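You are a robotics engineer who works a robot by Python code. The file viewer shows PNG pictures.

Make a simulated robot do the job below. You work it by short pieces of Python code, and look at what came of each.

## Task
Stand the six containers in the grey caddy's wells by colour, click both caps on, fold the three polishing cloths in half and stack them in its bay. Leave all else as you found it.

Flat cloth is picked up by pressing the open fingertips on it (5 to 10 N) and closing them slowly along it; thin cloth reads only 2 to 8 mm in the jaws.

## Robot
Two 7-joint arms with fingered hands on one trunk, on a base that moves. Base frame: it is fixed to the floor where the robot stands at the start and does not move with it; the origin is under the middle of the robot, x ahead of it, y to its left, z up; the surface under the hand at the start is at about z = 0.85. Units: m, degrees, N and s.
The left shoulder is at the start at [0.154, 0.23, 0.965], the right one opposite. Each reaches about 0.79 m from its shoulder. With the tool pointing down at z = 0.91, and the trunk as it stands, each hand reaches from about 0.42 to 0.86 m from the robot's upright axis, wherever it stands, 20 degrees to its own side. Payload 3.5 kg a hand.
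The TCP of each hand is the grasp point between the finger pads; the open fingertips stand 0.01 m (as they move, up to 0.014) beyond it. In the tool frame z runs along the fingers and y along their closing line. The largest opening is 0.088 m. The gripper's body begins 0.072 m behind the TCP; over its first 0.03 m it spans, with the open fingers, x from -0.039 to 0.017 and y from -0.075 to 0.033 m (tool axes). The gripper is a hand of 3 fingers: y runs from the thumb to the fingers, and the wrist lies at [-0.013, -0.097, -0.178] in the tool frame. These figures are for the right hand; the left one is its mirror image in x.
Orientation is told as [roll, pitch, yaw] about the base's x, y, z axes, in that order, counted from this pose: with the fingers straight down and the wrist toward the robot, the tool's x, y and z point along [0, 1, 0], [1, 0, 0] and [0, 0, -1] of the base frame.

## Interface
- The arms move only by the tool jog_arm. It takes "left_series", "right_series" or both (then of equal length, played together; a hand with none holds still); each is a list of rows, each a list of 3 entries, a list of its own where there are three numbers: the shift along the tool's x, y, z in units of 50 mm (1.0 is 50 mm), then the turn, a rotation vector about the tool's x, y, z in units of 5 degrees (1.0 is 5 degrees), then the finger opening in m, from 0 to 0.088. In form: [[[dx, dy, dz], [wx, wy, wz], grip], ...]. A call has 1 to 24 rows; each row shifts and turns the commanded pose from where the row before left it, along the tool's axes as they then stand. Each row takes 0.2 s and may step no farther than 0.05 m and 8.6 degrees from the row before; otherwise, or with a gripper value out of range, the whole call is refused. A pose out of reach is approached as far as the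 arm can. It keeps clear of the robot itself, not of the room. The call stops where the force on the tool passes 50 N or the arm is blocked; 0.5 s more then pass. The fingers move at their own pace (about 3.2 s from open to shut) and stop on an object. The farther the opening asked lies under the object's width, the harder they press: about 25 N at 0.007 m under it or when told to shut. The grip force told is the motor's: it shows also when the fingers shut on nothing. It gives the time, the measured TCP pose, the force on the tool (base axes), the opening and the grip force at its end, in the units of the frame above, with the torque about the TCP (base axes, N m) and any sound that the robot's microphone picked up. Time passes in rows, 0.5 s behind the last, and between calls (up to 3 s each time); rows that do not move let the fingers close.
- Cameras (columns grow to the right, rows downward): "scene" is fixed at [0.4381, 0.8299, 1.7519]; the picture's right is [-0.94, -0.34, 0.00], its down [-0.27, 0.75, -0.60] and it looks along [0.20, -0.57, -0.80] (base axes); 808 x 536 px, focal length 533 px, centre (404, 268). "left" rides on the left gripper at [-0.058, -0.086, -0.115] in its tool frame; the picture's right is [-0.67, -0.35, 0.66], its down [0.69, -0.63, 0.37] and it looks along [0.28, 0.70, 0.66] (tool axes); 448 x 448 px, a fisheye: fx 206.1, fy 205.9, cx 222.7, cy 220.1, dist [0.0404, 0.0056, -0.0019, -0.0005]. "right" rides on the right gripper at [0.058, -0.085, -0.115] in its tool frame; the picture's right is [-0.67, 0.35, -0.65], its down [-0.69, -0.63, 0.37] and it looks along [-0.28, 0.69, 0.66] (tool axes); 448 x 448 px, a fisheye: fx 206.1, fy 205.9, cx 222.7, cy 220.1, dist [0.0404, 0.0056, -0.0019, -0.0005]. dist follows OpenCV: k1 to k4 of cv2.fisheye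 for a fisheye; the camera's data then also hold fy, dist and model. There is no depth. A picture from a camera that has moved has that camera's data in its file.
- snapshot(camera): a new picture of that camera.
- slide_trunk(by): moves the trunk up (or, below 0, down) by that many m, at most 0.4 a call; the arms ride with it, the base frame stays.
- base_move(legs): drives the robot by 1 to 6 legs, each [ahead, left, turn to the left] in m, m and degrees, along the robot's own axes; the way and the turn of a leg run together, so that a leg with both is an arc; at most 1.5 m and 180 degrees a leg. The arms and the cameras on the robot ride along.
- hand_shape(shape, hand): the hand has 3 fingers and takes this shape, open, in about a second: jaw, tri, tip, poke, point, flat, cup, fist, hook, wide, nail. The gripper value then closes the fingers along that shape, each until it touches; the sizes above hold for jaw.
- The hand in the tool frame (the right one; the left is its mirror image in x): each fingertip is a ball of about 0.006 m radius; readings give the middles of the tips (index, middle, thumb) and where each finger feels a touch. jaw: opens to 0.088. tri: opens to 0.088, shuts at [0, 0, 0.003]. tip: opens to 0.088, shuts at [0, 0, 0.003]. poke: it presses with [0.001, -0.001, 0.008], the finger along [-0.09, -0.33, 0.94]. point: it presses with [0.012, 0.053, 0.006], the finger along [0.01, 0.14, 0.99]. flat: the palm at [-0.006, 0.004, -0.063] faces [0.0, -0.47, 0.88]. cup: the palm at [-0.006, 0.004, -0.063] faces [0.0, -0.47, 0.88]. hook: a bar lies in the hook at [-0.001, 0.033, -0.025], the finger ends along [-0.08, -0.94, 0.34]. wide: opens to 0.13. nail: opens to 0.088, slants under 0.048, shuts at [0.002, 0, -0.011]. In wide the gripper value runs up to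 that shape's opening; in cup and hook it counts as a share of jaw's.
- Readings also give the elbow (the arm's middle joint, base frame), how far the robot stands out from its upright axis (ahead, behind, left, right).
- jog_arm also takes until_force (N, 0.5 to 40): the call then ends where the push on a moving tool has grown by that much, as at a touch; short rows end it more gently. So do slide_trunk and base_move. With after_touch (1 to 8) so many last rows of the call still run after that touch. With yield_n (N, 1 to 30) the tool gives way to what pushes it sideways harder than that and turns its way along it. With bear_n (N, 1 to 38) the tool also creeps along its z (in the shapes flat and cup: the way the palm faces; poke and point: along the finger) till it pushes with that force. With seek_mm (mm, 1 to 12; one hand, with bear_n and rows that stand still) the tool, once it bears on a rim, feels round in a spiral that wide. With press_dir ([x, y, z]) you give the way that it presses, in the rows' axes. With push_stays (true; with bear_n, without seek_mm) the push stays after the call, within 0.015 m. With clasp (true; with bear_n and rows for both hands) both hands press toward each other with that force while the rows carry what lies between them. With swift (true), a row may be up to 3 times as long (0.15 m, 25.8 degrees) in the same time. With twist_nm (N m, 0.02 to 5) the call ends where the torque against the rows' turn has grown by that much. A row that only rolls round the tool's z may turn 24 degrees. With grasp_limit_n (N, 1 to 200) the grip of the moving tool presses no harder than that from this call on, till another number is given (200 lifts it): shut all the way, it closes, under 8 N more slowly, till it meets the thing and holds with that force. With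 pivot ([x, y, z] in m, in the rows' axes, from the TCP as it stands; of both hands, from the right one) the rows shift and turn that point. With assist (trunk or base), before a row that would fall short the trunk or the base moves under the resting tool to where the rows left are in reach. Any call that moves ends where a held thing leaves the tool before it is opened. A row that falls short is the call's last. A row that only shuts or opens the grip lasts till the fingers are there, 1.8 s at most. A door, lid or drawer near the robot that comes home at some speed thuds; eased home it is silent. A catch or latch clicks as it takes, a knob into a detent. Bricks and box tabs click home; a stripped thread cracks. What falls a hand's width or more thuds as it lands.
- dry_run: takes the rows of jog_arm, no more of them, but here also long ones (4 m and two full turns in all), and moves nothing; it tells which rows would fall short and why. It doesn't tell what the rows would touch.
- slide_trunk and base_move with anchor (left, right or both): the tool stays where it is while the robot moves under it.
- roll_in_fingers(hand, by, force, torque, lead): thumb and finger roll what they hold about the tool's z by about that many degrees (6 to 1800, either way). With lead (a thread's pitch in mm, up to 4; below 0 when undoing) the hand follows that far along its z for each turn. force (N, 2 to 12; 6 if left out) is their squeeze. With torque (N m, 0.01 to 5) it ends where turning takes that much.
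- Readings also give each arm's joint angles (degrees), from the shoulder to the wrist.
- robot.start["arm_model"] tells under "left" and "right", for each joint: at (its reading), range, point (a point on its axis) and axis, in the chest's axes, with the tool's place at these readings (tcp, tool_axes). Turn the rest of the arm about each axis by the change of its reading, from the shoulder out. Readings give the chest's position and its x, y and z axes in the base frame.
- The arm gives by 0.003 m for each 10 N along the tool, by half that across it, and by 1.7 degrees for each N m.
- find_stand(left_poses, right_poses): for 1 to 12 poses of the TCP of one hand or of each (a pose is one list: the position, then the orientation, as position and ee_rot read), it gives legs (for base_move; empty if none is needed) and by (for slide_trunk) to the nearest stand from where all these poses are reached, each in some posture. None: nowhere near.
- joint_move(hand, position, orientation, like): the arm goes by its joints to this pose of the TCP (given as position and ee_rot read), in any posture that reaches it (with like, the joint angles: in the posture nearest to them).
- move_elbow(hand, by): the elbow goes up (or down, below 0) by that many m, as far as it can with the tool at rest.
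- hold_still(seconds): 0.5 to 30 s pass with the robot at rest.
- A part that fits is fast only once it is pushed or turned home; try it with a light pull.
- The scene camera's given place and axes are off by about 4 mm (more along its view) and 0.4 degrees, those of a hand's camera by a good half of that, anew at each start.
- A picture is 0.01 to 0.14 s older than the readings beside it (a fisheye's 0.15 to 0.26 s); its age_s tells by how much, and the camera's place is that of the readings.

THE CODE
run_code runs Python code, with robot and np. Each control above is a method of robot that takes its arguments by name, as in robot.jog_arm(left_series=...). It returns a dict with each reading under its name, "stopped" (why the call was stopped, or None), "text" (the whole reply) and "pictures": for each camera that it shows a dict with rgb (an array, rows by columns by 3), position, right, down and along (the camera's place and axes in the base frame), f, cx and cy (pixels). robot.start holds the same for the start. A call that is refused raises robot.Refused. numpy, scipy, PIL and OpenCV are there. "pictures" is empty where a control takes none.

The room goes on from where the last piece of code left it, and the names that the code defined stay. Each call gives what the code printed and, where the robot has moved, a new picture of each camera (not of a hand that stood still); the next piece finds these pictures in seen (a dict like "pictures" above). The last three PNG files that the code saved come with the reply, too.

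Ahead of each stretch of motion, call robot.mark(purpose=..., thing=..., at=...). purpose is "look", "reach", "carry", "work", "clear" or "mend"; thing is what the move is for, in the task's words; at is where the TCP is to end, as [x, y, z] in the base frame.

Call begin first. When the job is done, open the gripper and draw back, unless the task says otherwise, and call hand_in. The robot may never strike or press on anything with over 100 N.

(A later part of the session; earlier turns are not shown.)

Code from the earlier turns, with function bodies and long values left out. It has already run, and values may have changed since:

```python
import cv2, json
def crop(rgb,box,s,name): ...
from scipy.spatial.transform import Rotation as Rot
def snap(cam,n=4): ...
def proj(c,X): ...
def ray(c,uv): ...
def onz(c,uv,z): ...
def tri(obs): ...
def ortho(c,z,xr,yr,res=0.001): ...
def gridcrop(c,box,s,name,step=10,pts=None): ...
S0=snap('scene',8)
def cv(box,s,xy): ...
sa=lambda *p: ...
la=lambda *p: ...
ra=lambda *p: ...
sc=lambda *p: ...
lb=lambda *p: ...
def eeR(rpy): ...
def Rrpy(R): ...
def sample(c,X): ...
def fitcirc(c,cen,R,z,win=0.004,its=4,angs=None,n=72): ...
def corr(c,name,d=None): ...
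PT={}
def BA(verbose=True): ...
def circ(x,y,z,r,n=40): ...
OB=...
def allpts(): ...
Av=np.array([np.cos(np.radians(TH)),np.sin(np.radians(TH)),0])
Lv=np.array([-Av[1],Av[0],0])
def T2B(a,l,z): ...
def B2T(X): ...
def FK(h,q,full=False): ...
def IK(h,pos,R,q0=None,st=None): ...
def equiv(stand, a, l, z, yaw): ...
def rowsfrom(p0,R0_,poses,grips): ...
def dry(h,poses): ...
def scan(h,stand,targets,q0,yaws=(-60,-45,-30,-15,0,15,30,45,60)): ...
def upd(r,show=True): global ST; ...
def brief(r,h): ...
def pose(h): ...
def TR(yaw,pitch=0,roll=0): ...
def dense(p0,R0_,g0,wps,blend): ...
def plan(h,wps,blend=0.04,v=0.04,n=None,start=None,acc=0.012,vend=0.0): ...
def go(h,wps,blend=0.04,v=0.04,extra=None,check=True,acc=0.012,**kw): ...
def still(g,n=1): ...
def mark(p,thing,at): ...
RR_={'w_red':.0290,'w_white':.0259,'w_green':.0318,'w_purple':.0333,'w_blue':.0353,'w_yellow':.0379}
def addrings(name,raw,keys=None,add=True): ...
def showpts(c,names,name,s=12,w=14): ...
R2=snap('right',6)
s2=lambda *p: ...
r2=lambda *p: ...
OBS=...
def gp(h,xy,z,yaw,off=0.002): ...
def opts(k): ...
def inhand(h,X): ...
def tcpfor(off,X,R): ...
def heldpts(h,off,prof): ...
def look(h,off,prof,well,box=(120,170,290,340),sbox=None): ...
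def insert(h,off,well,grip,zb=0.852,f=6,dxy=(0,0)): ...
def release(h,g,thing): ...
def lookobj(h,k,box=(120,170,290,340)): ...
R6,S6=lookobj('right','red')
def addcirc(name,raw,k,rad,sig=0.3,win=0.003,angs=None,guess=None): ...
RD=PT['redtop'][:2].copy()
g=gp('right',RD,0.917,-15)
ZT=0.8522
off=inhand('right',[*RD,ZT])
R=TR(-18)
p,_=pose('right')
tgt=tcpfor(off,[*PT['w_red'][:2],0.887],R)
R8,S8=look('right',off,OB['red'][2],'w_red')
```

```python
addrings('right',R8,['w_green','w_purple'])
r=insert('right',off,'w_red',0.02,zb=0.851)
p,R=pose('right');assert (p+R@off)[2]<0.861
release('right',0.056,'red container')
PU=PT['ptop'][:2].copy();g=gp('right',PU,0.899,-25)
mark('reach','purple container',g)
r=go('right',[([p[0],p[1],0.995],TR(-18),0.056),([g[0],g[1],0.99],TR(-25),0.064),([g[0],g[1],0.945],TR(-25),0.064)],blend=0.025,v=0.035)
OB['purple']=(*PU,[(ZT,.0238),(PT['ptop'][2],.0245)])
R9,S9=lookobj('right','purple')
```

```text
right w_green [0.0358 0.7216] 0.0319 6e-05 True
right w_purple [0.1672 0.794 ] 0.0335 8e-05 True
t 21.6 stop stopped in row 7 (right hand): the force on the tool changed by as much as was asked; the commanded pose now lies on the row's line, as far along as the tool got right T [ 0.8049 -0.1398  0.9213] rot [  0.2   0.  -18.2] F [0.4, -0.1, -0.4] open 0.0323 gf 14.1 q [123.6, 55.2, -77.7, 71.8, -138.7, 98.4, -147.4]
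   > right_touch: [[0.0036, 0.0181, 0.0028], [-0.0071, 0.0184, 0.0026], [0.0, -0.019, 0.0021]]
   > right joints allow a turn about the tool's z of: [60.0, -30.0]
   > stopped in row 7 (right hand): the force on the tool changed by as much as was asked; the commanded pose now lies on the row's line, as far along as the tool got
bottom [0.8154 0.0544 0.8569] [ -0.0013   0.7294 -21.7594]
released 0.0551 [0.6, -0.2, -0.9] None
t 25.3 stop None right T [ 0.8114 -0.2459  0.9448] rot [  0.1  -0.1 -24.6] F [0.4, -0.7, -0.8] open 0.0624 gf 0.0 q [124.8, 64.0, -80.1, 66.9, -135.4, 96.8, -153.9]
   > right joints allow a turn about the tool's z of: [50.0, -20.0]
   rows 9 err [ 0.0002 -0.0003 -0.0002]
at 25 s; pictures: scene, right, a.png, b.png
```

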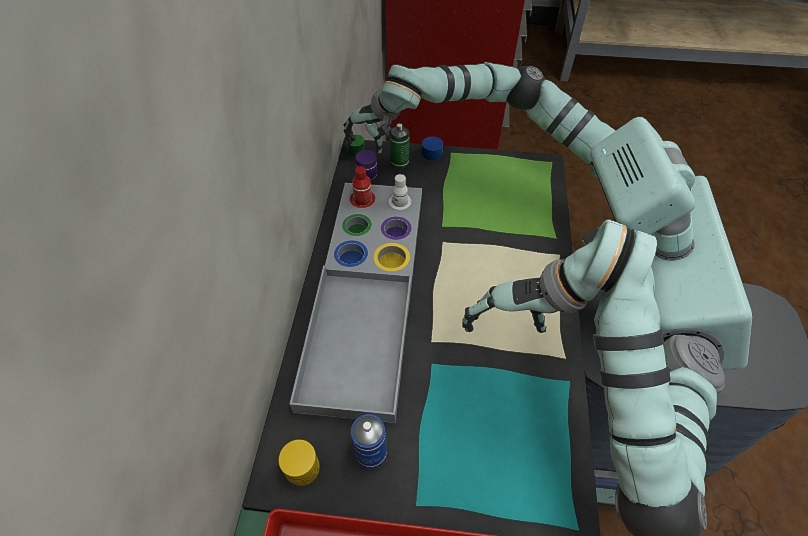

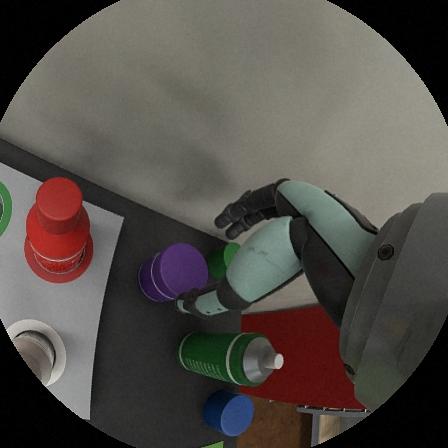

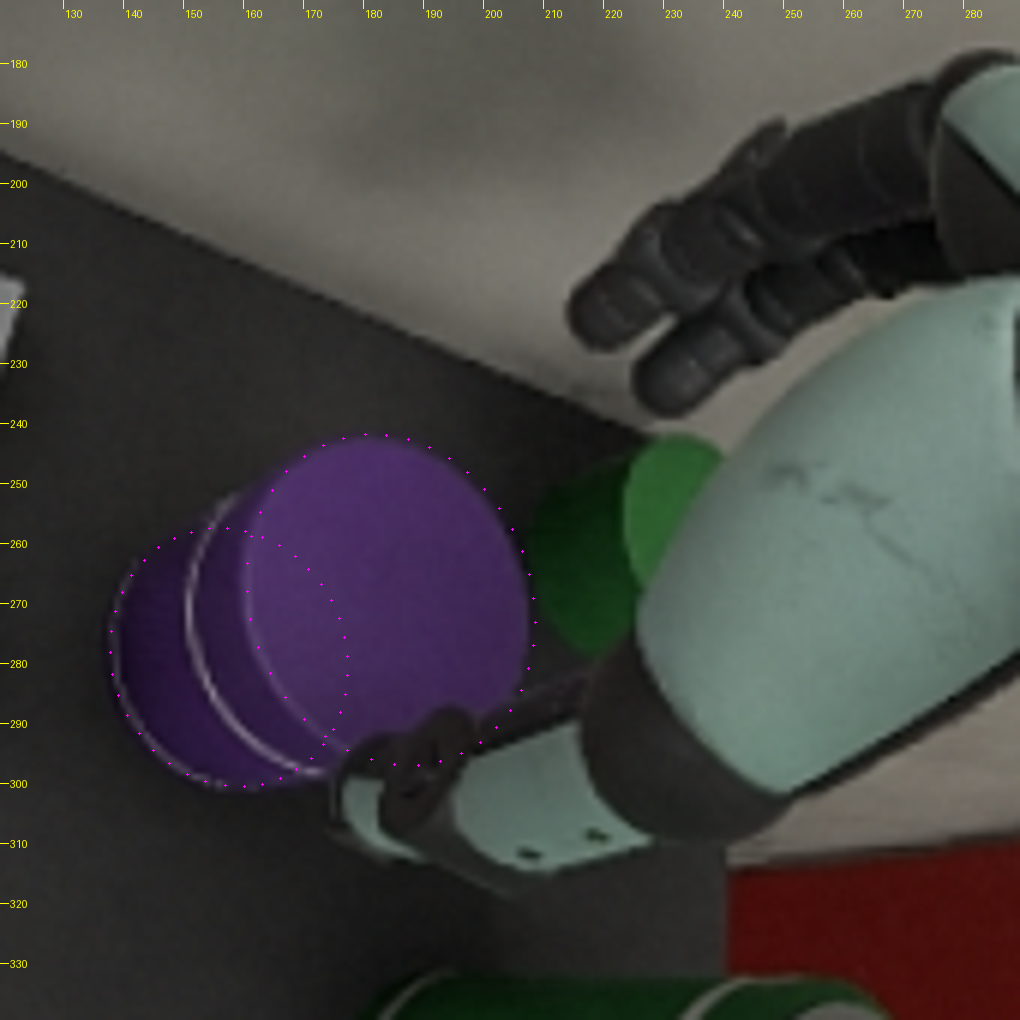

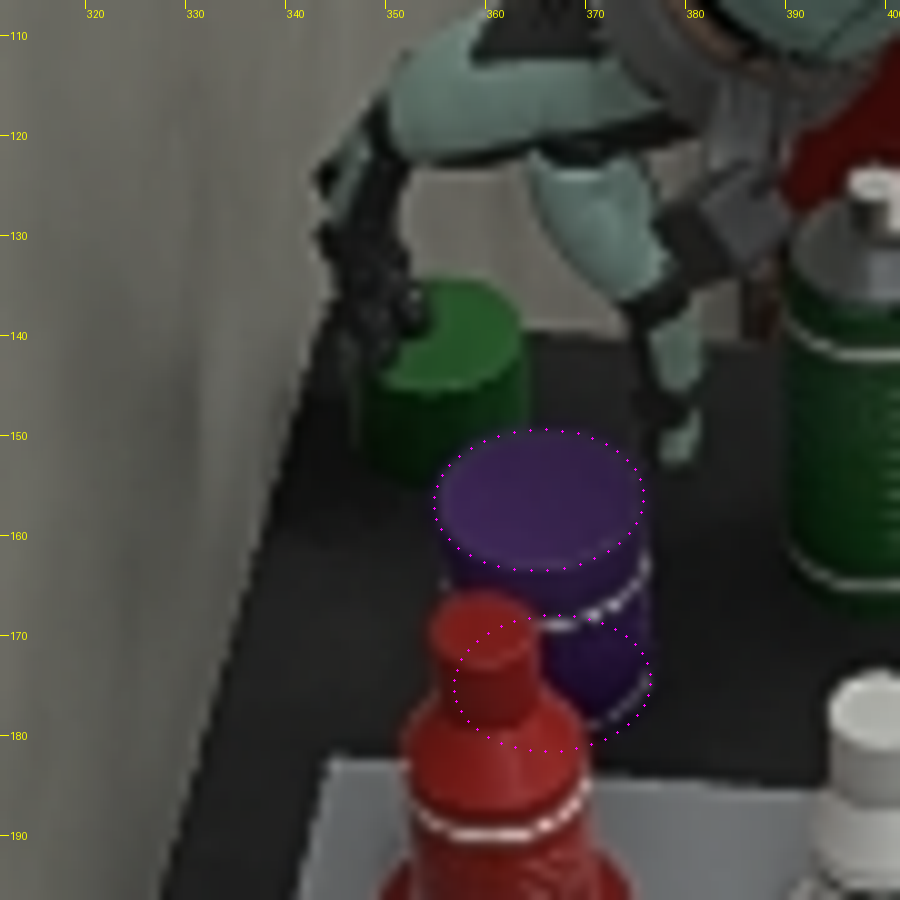

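```python
addcirc('right',R9,'ptop',.0245,angs=np.arange(-130,150,5))
PU=PU+[-0.0003,0.0003]
g=gp('right',PU,0.897,-25)
r=go('right',[(g,TR(-25),0.064)],v=0.03,extra=still(0.03),grasp_limit_n=14)
assert 0.04<r['right_opening']<0.05
OB['purple']=(*PU,OB['purple'][2])
off=inhand('right',[*PU,ZT]);print(off)
R=TR(-15);p,_=pose('right')
tgt=tcpfor(off,[*PT['w_purple'][:2],0.887],R)
mark('carry','purple container',tgt-[0,0,0.03])
r=go('right',[([p[0],p[1],1.025],TR(-25),0.03),([tgt[0],tgt[1],1.02],R,0.03),(tgt,R,0.03)],blend=0.04,v=0.04)
R10,S10=look('right',off,OB['purple'][2],'w_purple')
```

```text
ptop [ 0.8452 -0.0454] 0.024261008767730338 6.627480072147508e-05
t 27.5 stop None right T [ 0.8112 -0.2447  0.8973] rot [  0.1   0.  -25.1] F [1.2, 0.7, -0.4] open 0.0413 gf 13.7 q [118.2, 64.8, -77.5, 71.9, -138.3, 94.1, -148.1]
   > right_touch: [[0.0043, 0.0236, 0.0026], [-0.0085, 0.0238, 0.0036], [-0.0006, -0.0237, 0.0015]]
   > right joints allow a turn about the tool's z of: [60.0, -20.0]
   rows 5 err [0.     0.0005 0.0003]
[-0.0026  0.0001  0.0451]
t 30.9 stop None right T [ 0.7194 -0.0603  0.9314] rot [ -0.5   0.  -15. ] F [1.5, 0.2, 0.7] open 0.0403 gf 13.8 q [130.6, 55.5, -81.2, 92.1, -138.6, 107.0, -134.6]
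   > right_touch: [[0.0039, 0.0229, 0.0028], [-0.0086, 0.0241, 0.0027], [-0.0014, -0.0232, 0.002]]
   > right joints allow a turn about the tool's z of: [90.0, -40.0]
   rows 13 err [ 0.0004  0.0004 -0.0007]
bottom - well [ 0.3403 -0.0134  7.6749]
at 31 s; pictures: scene, right, a.png, b.png
```

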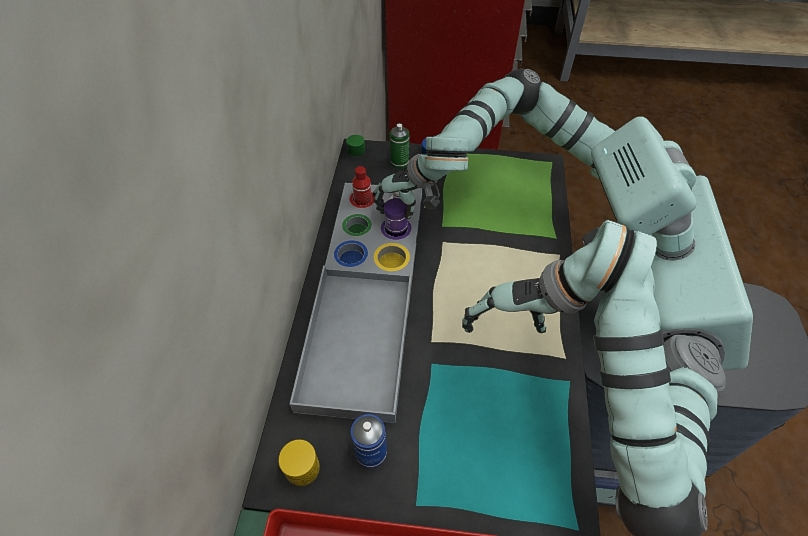

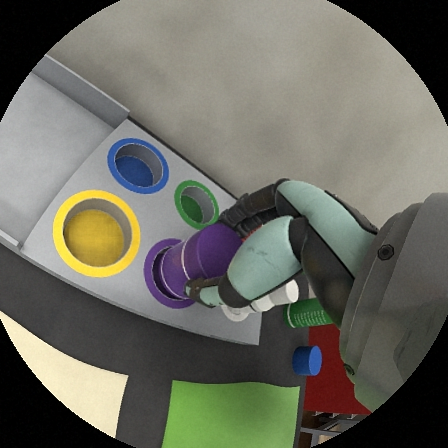

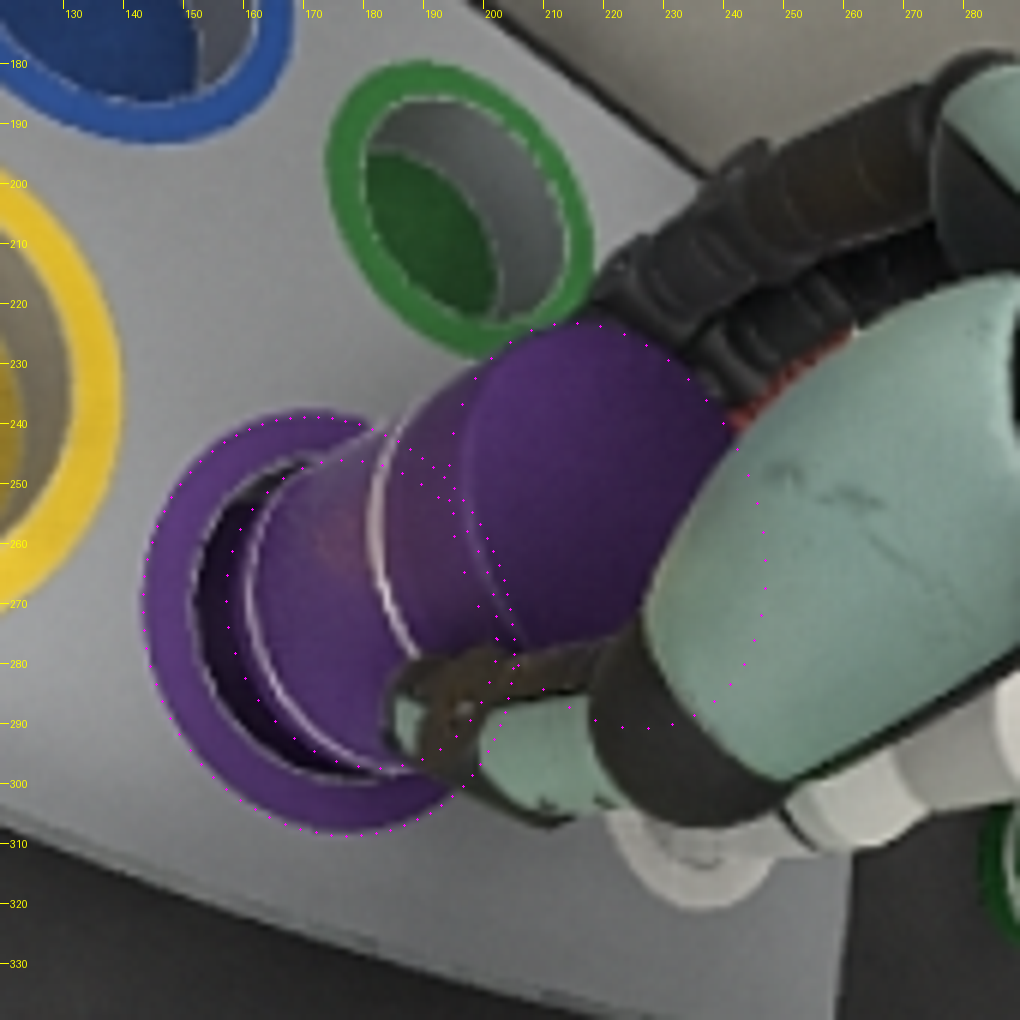

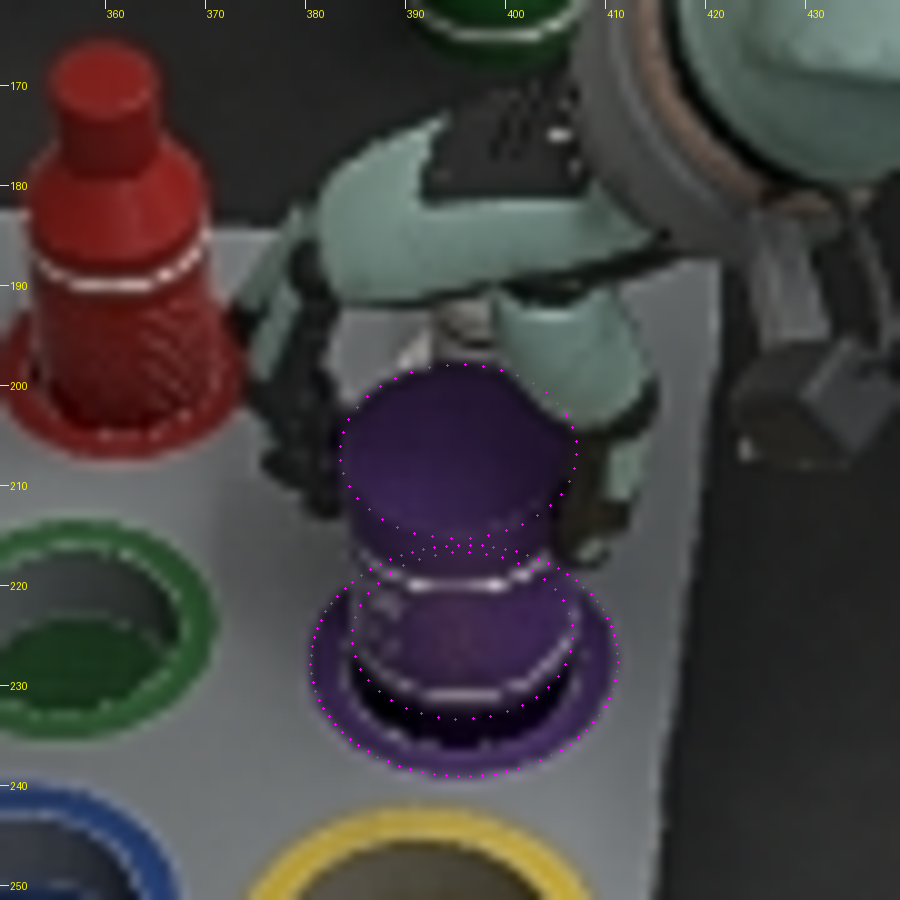

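```python
addrings('right',R10,['w_blue','w_yellow'])
r=insert('right',off,'w_purple',0.03,zb=0.851)
p,R=pose('right');assert (p+R@off)[2]<0.861
release('right',0.06,'purple container')
GR=PT['gnoz'][:2].copy();g=gp('right',GR,0.93,-20)
mark('reach','green container',g)
r=go('right',[([p[0],p[1],0.995],TR(-15),0.06),([g[0],g[1],0.998],TR(-20),0.06),([g[0],g[1],0.985],TR(-20),0.06)],blend=0.03,v=0.04)
OB['green']=(*GR,[(ZT,.0222),(.944,.0222),(PT['gnoz'][2],.006)])
R11,S11=lookobj('right','green')
```

```text
right w_blue [0.6031 0.2272] 0.0354 0.00011 True
right w_yellow [0.58  0.421] 0.0374 5e-05 True
t 33.3 stop stopped in row 7 (right hand): the force on the tool changed by as much as was asked; the commanded pose now lies on the row's line, as far along as the tool got right T [ 0.7186 -0.0613  0.9015] rot [  0.   -0.2 -14.9] F [-0.3, 0.0, 2.1] open 0.0403 gf 13.6 q [127.1, 56.1, -81.4, 95.4, -140.3, 104.3, -130.4]
   > right_touch: [[0.0039, 0.0231, 0.0032], [-0.0093, 0.0241, 0.0035], [-0.0009, -0.0235, 0.0018]]
   > right joints allow a turn about the tool's z of: [100.0, -40.0]
   > stopped in row 7 (right hand): the force on the tool changed by as much as was asked; the commanded pose now lies on the row's line, as far along as the tool got
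bottom [0.7126 0.1098 0.8564] [  0.0104  -0.7231 -22.2489]
released 0.0597 [2.1, -1.2, -0.1] None
t 37.9 stop None right T [ 0.7364 -0.2972  0.9848] rot [ -0.2  -0.1 -19.8] F [3.0, -0.4, -0.6] open 0.0604 gf 0.0 q [131.1, 81.6, -83.3, 84.7, -129.2, 98.9, -159.1]
   > right joints allow a turn about the tool's z of: [90.0, -10.0]
   rows 12 err [-0.0005 -0.0004 -0.0002]
at 38 s; pictures: scene, right, a.png, b.png
```

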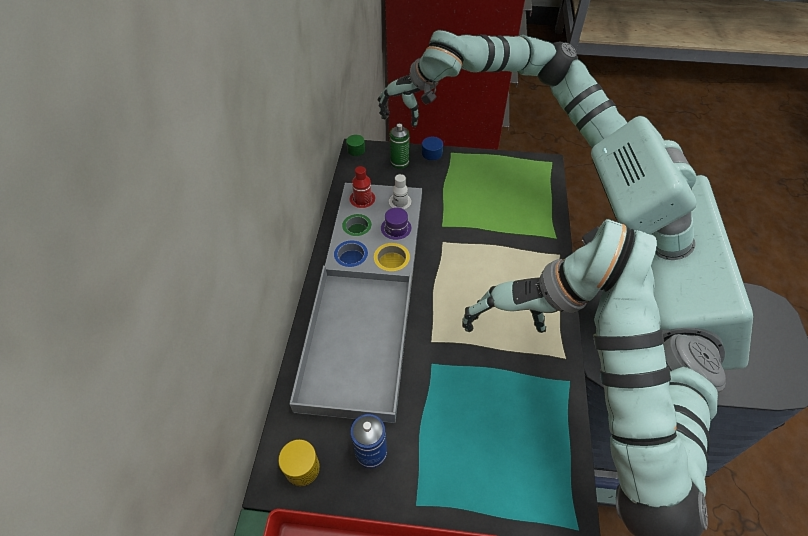

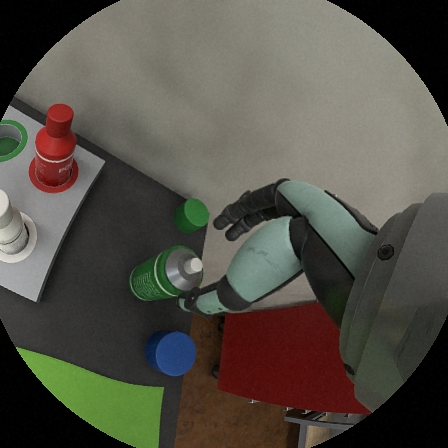

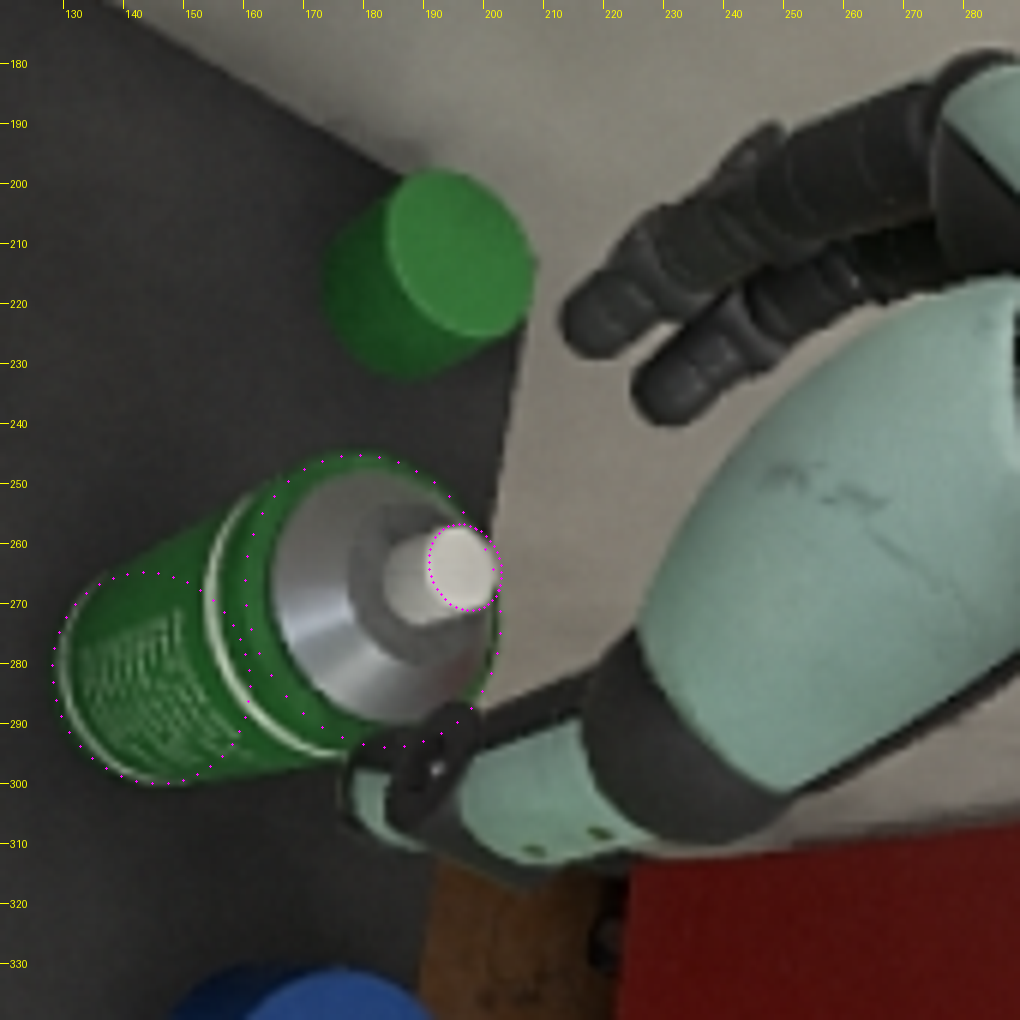

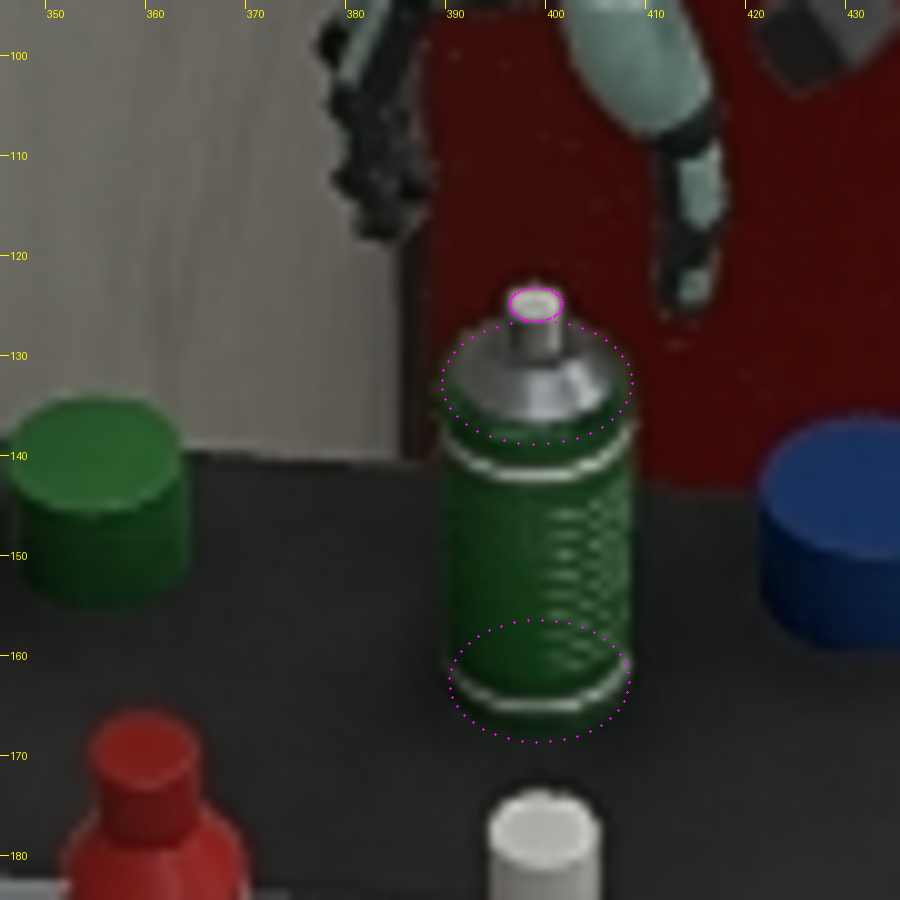

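```python
c=corr(R11,'right')
addcirc('right',R11,'gcap',.0222)
OBS.append(('right',R11,'gnoz',cv((120,170),6,(462,567)),.4))
cen,Rr,e=fitcirc(c,[.7221,-.1747],.026,.8845);print(cen,Rr,e)
OBS.append(('right',R11,'bcap2',proj(c,[*cen,.8845])[0],.3));OBS.append(('right',R2,'bcap2',proj(corr(R2,'right'),[*fitcirc(corr(R2,'right'),cen,.026,.8845,angs=np.arange(100,300,5))[0],.8845])[0],.4))
s=corr(S11,'scene');cen,Rr,e=fitcirc(s,cen,.026,.8845);print(cen,Rr,e);OBS.append(('scene',S0,'bcap2',proj(s,[*cen,.8845])[0],.4))
BA(False)
for k in('gcap','bcap2','gnoz','w_green','w_blue'):print(k,PT[k],B2T(PT[k]))
GR=PT['gnoz'][:2].copy();g=gp('right',GR,0.928,-20)
r=go('right',[(g,TR(-20),0.06)],v=0.03,extra=still(0.025),grasp_limit_n=14)
assert 0.035<r['right_opening']<0.047
OB['green']=(*GR,OB['green'][2])
off=inhand('right',[*GR,ZT]);print(off)
R=TR(-18);p,_=pose('right')
tgt=tcpfor(off,[*PT['w_green'][:2],0.887],R)
mark('carry','green container',tgt-[0,0,0.03])
r=go('right',[([p[0],p[1],1.052],TR(-20),0.025),(T2B(.765,-.13,1.052),R,0.025),([tgt[0],tgt[1],1.045],R,0.025),(tgt,R,0.025)],blend=[0.05,0.03,0.025],v=0.04)
R12,S12=look('right',off,OB['green'][2],'w_green')
```

```text
gcap [ 0.9026 -0.1198] 0.022065874480885952 0.0002270104850031797
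[ 0.7216 -0.1733] 0.025642716464288066 4.6157808021958166e-05
[ 0.722  -0.1737] 0.026346503605955352 0.00027717609252573584
rms 0.4331235707299738 max 2.2382241267071445
scene [ 0.0005 -0.0013  0.0054] [-0.2415  0.1045  0.0308]
left [0.001  0.0008 0.0013] [-0.1216  0.1009 -0.037 ]
right [0.0029 0.0012 0.0015] [ 0.3038  0.2601 -0.0917]
gcap [ 0.906  -0.121   0.8835] [ 0.8507 -0.3343  0.8835]
bcap2 [ 0.7219 -0.1736  0.885 ] [ 0.6594 -0.3412  0.885 ]
gnoz [ 0.7865 -0.1138  0.966 ] [ 0.7365 -0.2987  0.966 ]
w_green [0.7962 0.1314 0.8786] [ 0.8045 -0.0629  0.8786]
w_blue [0.777  0.209  0.8786] [0.8044 0.0171 0.8786]
t 40.5 stop None right T [ 0.7375 -0.2963  0.9279] rot [  0.2   0.2 -20.4] F [1.3, 0.3, -0.7] open 0.0373 gf 9.3 q [123.7, 83.5, -82.7, 90.8, -129.6, 92.0, -150.5]
   > right_touch: [[0.0033, 0.0212, 0.0025], [-0.0087, 0.0216, 0.0039], [-0.0006, -0.0232, 0.0024]]
   > right joints allow a turn about the tool's z of: [100.0, -20.0]
   rows 6 err [ 0.0002  0.0005 -0.0001]
[-0.0028  0.0001  0.0757]
t 44.2 stop None right T [ 0.8043 -0.0604  0.9628] rot [  0.   -0.4 -17.9] F [1.6, 0.4, -3.6] open 0.0356 gf 14.3 q [131.9, 43.0, -81.7, 60.8, -136.6, 102.1, -147.9]
   > right_touch: [[0.0041, 0.0199, 0.0041], [-0.0077, 0.0219, 0.0043], [-0.0004, -0.0224, 0.0028]]
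   > right joints allow a turn about the tool's z of: [40.0, -30.0]
   rows 14 err [-0.0009 -0.0005  0.0001]
bottom - well [-0.3982 -0.5051  8.5417]
at 44 s; pictures: scene, right, a.png, b.png
```

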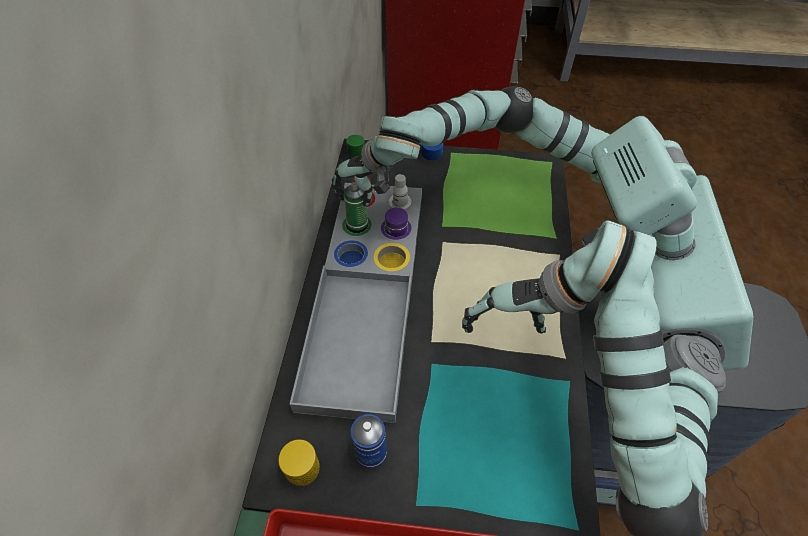

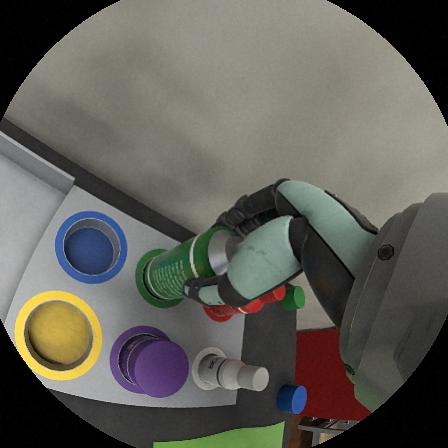

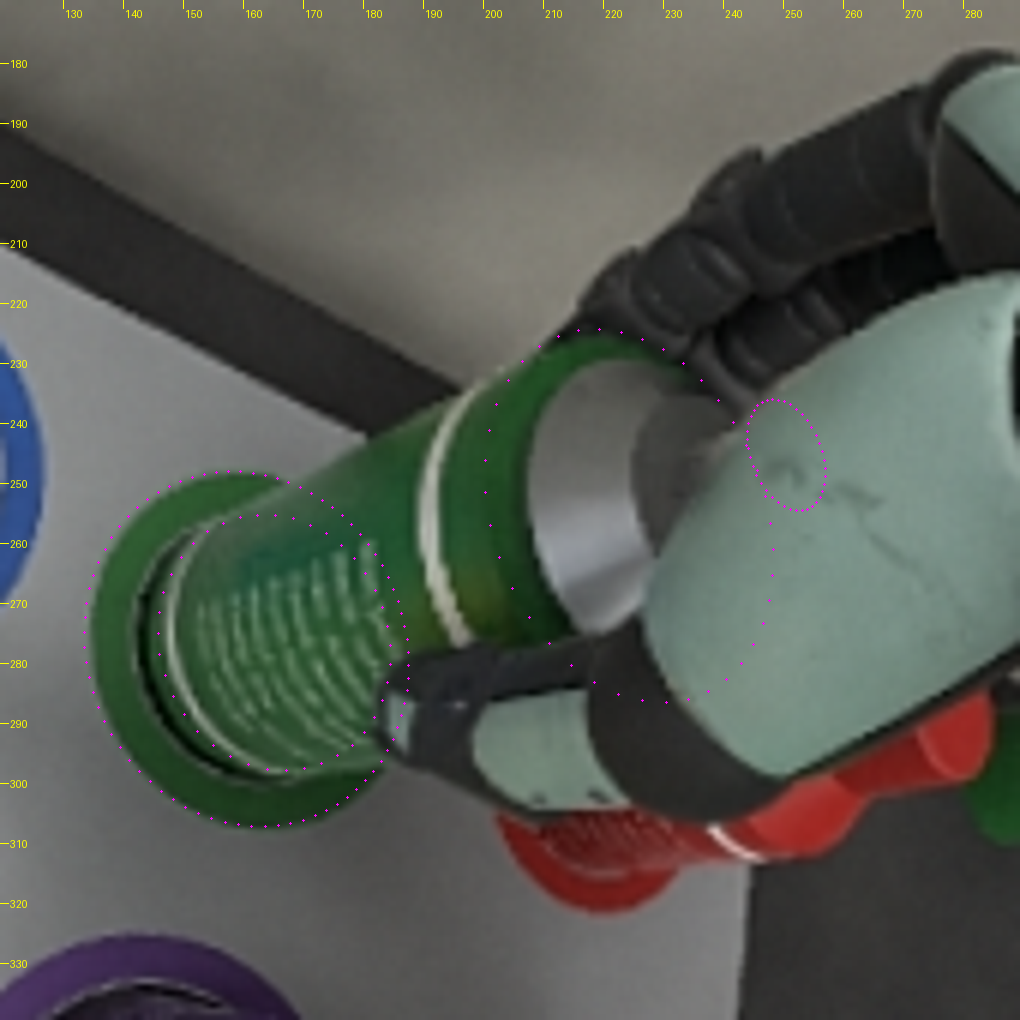

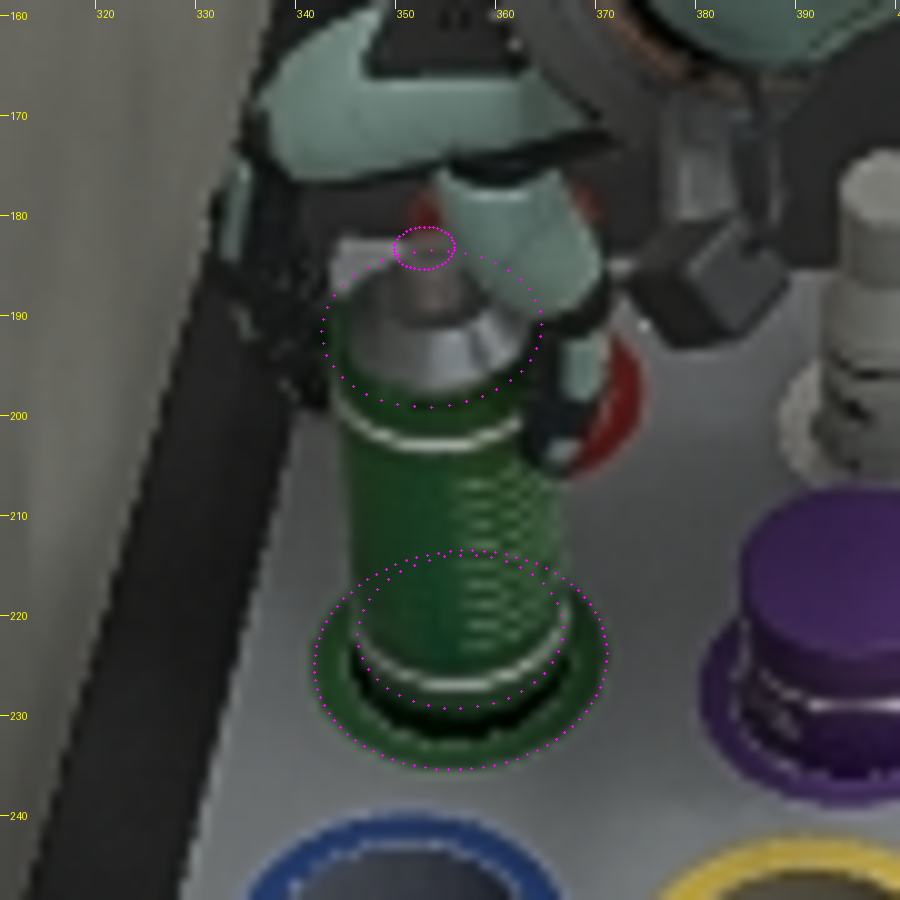

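```python
addrings('right',R12,['w_blue','w_yellow'])
r=insert('right',off,'w_green',0.025,zb=0.851)
from scipy.ndimage import gaussian_filter
def wallimg(c,a,lr=(-0.45,-0.1),zr=(0.9,1.12)):
    Lg,Zg=np.meshgrid(np.arange(lr[1],lr[0],-.001),np.arange(zr[1],zr[0],-.001))
    X=a*Av+Lg.reshape(-1,1)*Lv+Zg.reshape(-1,1)*np.array([0,0,1.])
    uv=proj(c,X);im=sample(c,X).mean(1).reshape(Lg.shape)
    ok=(np.hypot(uv[:,0]-223,uv[:,1]-220)<225)&(uv[:,1]<172)&(uv[:,1]>2) if c.get('model') else np.ones(len(uv),bool)
    im=np.log(im+1);return gaussian_filter(im,1.2)-gaussian_filter(im,5),cv2.erode(ok.reshape(Lg.shape).astype(np.uint8),np.ones((21,21)))>0
for A_,B_ in((R8,R11),(R9,R10),(R6,R12)):
    out=[]
    for a in np.arange(0.88,0.94,0.004):
        i1,m1=wallimg(corr(A_,'right'),a,lr=(-.3,0.0),zr=(.97,1.25));i2,m2=wallimg(corr(B_,'right'),a,lr=(-.3,0.0),zr=(.97,1.25));m=m1&m2&(abs(i1)<.03)&(abs(i2)<.03)
        out.append((round(a,3),round(np.corrcoef(i1[m],i2[m])[0,1],2)))
    print([(float(a),float(b)) for a,b in out])
# finger outline in the scene picture taken above the purple jar
s=corr(S9,'scene');pp=T2B(0.8114,-0.2459,0.9448);RRR=TR(-24.6)
for px in[(303,180),(320,238),(330,350),(385,75)]:
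    uv=cv((315,106),10,px);d=ray(s,uv);o=RRR.T@(s['position']-pp);d=RRR.T@d
    print(px,[o+d*(x-o[0])/d[0] for x in(0.008,-0.008)])
```

```text
right w_blue [ 0.3996 -1.1878] 0.0355 7e-05 True
right w_yellow [ 0.1245 -1.1598] 0.0375 6e-05 True
t 46.4 stop stopped in row 7 (right hand): the force on the tool changed by as much as was asked; the commanded pose now lies on the row's line, as far along as the tool got right T [ 0.8052 -0.0605  0.9326] rot [ -0.3   0.1 -17.9] F [2.4, 2.8, 0.0] open 0.0356 gf 14.3 q [129.0, 43.5, -82.0, 63.7, -137.1, 100.1, -144.6]
   > right_touch: [[0.0044, 0.0198, 0.0042], [-0.0098, 0.0218, 0.0035], [0.0004, -0.0232, 0.0021]]
   > right joints allow a turn about the tool's z of: [40.0, -30.0]
   > stopped in row 7 (right hand): the force on the tool changed by as much as was asked; the commanded pose now lies on the row's line, as far along as the tool got
bottom [0.796  0.1307 0.8569] [ -0.1853  -0.7531 -21.6451]
[(0.88, 0.26), (0.884, 0.33), (0.888, 0.32), (0.892, 0.39), (0.896, 0.37), (0.9, 0.21), (0.904, 0.1), (0.908, 0.01), (0.912, -0.07), (0.916, -0.13), (0.92, -0.13), (0.924, -0.11), (0.928, -0.07), (0.932, -0.01), (0.936, 0.01)]
[(0.88, -0.03), (0.884, 0.05), (0.888, 0.16), (0.892, 0.21), (0.896, 0.16), (0.9, 0.07), (0.904, 0.0), (0.908, -0.09), (0.912, -0.19), (0.916, -0.23), (0.92, -0.23), (0.924, -0.18), (0.928, -0.11), (0.932, -0.03), (0.936, 0.04)]
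[(0.88, -0.11), (0.884, 0.06), (0.888, 0.18), (0.892, 0.29), (0.896, 0.38), (0.9, 0.33), (0.904, 0.23), (0.908, 0.09), (0.912, -0.07), (0.916, -0.1), (0.92, -0.11), (0.924, -0.05), (0.928, -0.04), (0.932, -0.08), (0.936, -0.14)]
(303, 180) [array([ 0.008 ,  0.0425, -0.0486]), array([-0.008,  0.055, -0.033])]
(320, 238) [array([ 0.008 ,  0.0394, -0.0339]), array([-0.008 ,  0.0519, -0.0179])]
(330, 350) [array([ 0.008 ,  0.0399, -0.0019]), array([-0.008 ,  0.0524,  0.0147])]
(385, 75) [array([ 0.008 ,  0.0171, -0.0863]), array([-0.008 ,  0.0292, -0.0714])]
at 46 s; pictures: scene, right
```

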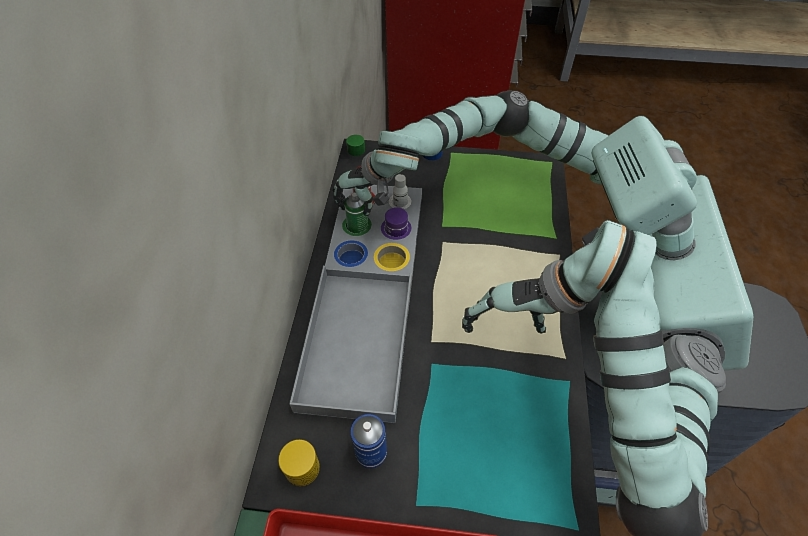

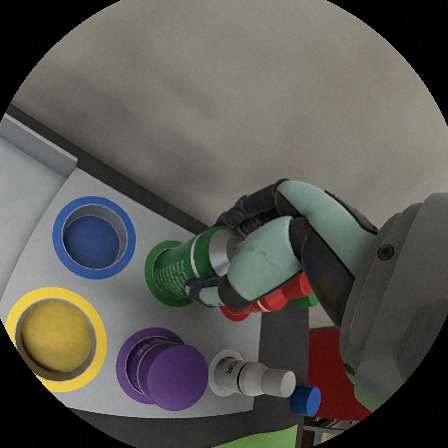

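```python
def LeanR(yaw,lean): # lean>0: wrist tipped away from the wall
    return Rot.from_rotvec(-Lv*np.radians(lean)).as_matrix()@TR(yaw)
print(LeanR(0,10)[:,2]@Av)
for yaw in(-45,-55,-65):
  for lean in (0,6):
    for z in (.873,.93):
        q,e=IK('right',T2B(.8507,-.3343,z),LeanR(yaw,lean));print(yaw,lean,z,q.round(),round(e,1))
for n,a,l,z,yaws in[('blue',.707,.412,.932,(-10,0,10)),('wblue',.8044,.017,.98,(-25,-15,-5)),('wblue',.8044,.017,.967,(-25,-15,-5)),('yel',.8154,.45,.897,(0,15,25)),('yel',.8154,.45,.96,(0,15,25)),('wyel',.718,.017,.9,(-30,-20,0))]:
    for y in yaws:
        q,e=IK('left',T2B(a,l,z),TR(y));print(n,z,y,q.round(),round(e,1))
print(PT['bnoz'],PT['ytop'])
```

```text
0.17364817766693036
-45 0 0.873 [ 117.   55.  -83.   42. -137.   90. -147.] 0.0
-45 0 0.93 [ 123.   51.  -84.   32. -137.   94. -156.] 0.0
-45 6 0.873 [ 115.   61.  -82.   54. -141.   87. -136.] 0.0
-45 6 0.93 [ 121.   59.  -83.   47. -139.   91. -144.] 0.0
-55 0 0.873 [ 118.   50.  -86.   34. -140.   95. -143.] 0.0
-55 0 0.93 [ 124.   41.  -86.   14. -139.   97. -156.] 0.0
-55 6 0.873 [ 117.   57.  -84.   48. -143.   93. -131.] 0.0
-55 6 0.93 [ 123.   55.  -85.   41. -142.   96. -139.] 0.0
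-65 0 0.873 [ 119.   38.  -87.   11. -141.   97. -145.] 0.3
-65 0 0.93 [ 125.   39.  -89.   11. -141.  101. -149.] 7.5
-65 6 0.873 [ 118.   52.  -87.   40. -144.   98. -128.] 0.0
-65 6 0.93 [ 124.   48.  -88.   30. -143.  101. -137.] 0.0
blue 0.932 -10 [ 99.  91. -54.  91. 116. -85.  42.] 0.0
blue 0.932 0 [102.  91. -56.  94. 111. -88.  56.] 0.0
blue 0.932 10 [104.  90. -58.  95. 107. -93.  70.] 0.0
wblue 0.98 -25 [131.  25. -69.  36. 110. -87.  42.] 0.0
wblue 0.98 -15 [133.  24. -72.  37. 107. -89.  55.] 0.0
wblue 0.98 -5 [134.  22. -75.  35. 106. -93.  66.] 0.0
wblue 0.967 -25 [130.  26. -68.  39. 108. -86.  44.] 0.0
wblue 0.967 -15 [131.  25. -71.  40. 106. -89.  57.] 0.0
wblue 0.967 -5 [133.  23. -74.  39. 105. -92.  68.] 0.0
yel 0.897 0 [105.  72. -60.  57. 106. -81.  33.] 0.0
yel 0.897 15 [107.  72. -65.  61.  99. -84.  55.] 0.0
yel 0.897 25 [109.  71. -68.  61.  96. -88.  68.] 0.0
yel 0.96 0 [114.  69. -60.  48. 109. -90.  32.] 0.0
yel 0.96 15 [116.  69. -65.  52. 103. -92.  52.] 0.0
yel 0.96 25 [118.  68. -68.  53. 100. -95.  65.] 0.0
wyel 0.9 -30 [114.  39. -59.  82.  98. -92.  66.] 0.0
wyel 0.9 -20 [116.  38. -62.  83.  96. -97.  80.] 0.0
wyel 0.9 0 [ 121.   35.  -68.   81.   98. -108.  106.] 0.0
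[0.5884 0.5708 0.9756] [0.6848 0.6331 0.908 ]
at 46 s; pictures: none, as the robot has not moved
```

```python
def go2(wl,wr,blend=0.04,v=0.04,extra=None,check=True,acc=0.012,**kw):
    n=max(len(plan('left',wl,blend,v,acc=acc)[0]),len(plan('right',wr,blend,v,acc=acc)[0]));n=min(n,24-(len(extra[0]) if extra else 0))
    rl,pl=plan('left',wl,blend,v,n=n,acc=acc);rr,pr=plan('right',wr,blend,v,n=n,acc=acc)
    if extra: rl=rl+extra[0];rr=rr+extra[1]
    if check:
        t=robot.dry_run(left_series=rl,right_series=rr)['text']
        if 'every row is in reach' not in t or 'fall short' in t: raise RuntimeError(t)
    r=upd(robot.jog_arm(left_series=rl,right_series=rr,**kw),False);brief(r,'left');brief(r,'right')
    print('   rows',len(rl),'err',np.array(r['left_position'])-pl[-1][0],np.array(r['right_position'])-pr[-1][0]);return r
release('right',0.056,'green container')
p,R=pose('right')
BL=PT['bnoz'][:2].copy();g=gp('left',BL,0.932,-5)
mark('reach','blue container',g)
r=go2([([g[0],g[1],1.005],TR(-5),0.068)],
      [([p[0],p[1],1.002],TR(-20),0.056),(T2B(.81,-.22,1.0),LeanR(-42,4),0.056),(T2B(.84,-.33,0.935),LeanR(-55,6),0.056)],blend=0.03)
OB['blue']=(*BL,[(ZT,.0258),(.954,.0258),(PT['bnoz'][2],.006)])
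L13,S13=lookobj('left','blue')
R13=snap('right',4);c=corr(R13,'right');OB['gcap']=(*PT['gcap'][:2],[(ZT,.022),(PT['gcap'][2],.022)])
gridcrop(c,(120,170,290,340),6,'c.png',pts=proj(c,opts('gcap')))
```

```text
released 0.0548 [1.6, 2.2, 0.4] None
t 51.1 stop None left T [0.7061 0.4102 1.0073] rot [ 0.3  0.  -5.2] F [-0.3, -1.1, -0.5] open 0.0667 gf 0.0 q [102.6, 84.4, -39.3, 84.0, 118.3, -108.9, 54.6]
   > left joints allow a turn about the tool's z of: [70.0, -110.0]
   > right joints allow a turn about the tool's z of: [20.0, -40.0]
t 51.1 stop None right T [ 0.8405 -0.329   0.9334] rot [  5.   -3.1 -54.7] F [2.3, 0.8, -0.3] open 0.0554 gf 0.1 q [124.2, 59.0, -86.8, 49.8, -142.1, 98.7, -136.6]
   > left joints allow a turn about the tool's z of: [70.0, -110.0]
   > right joints allow a turn about the tool's z of: [20.0, -40.0]
   rows 12 err [-0.0012 -0.0016  0.0023] [ 0.0002  0.0011 -0.0016]
at 51 s; pictures: scene, right, left, a.png, b.png, c.png
```

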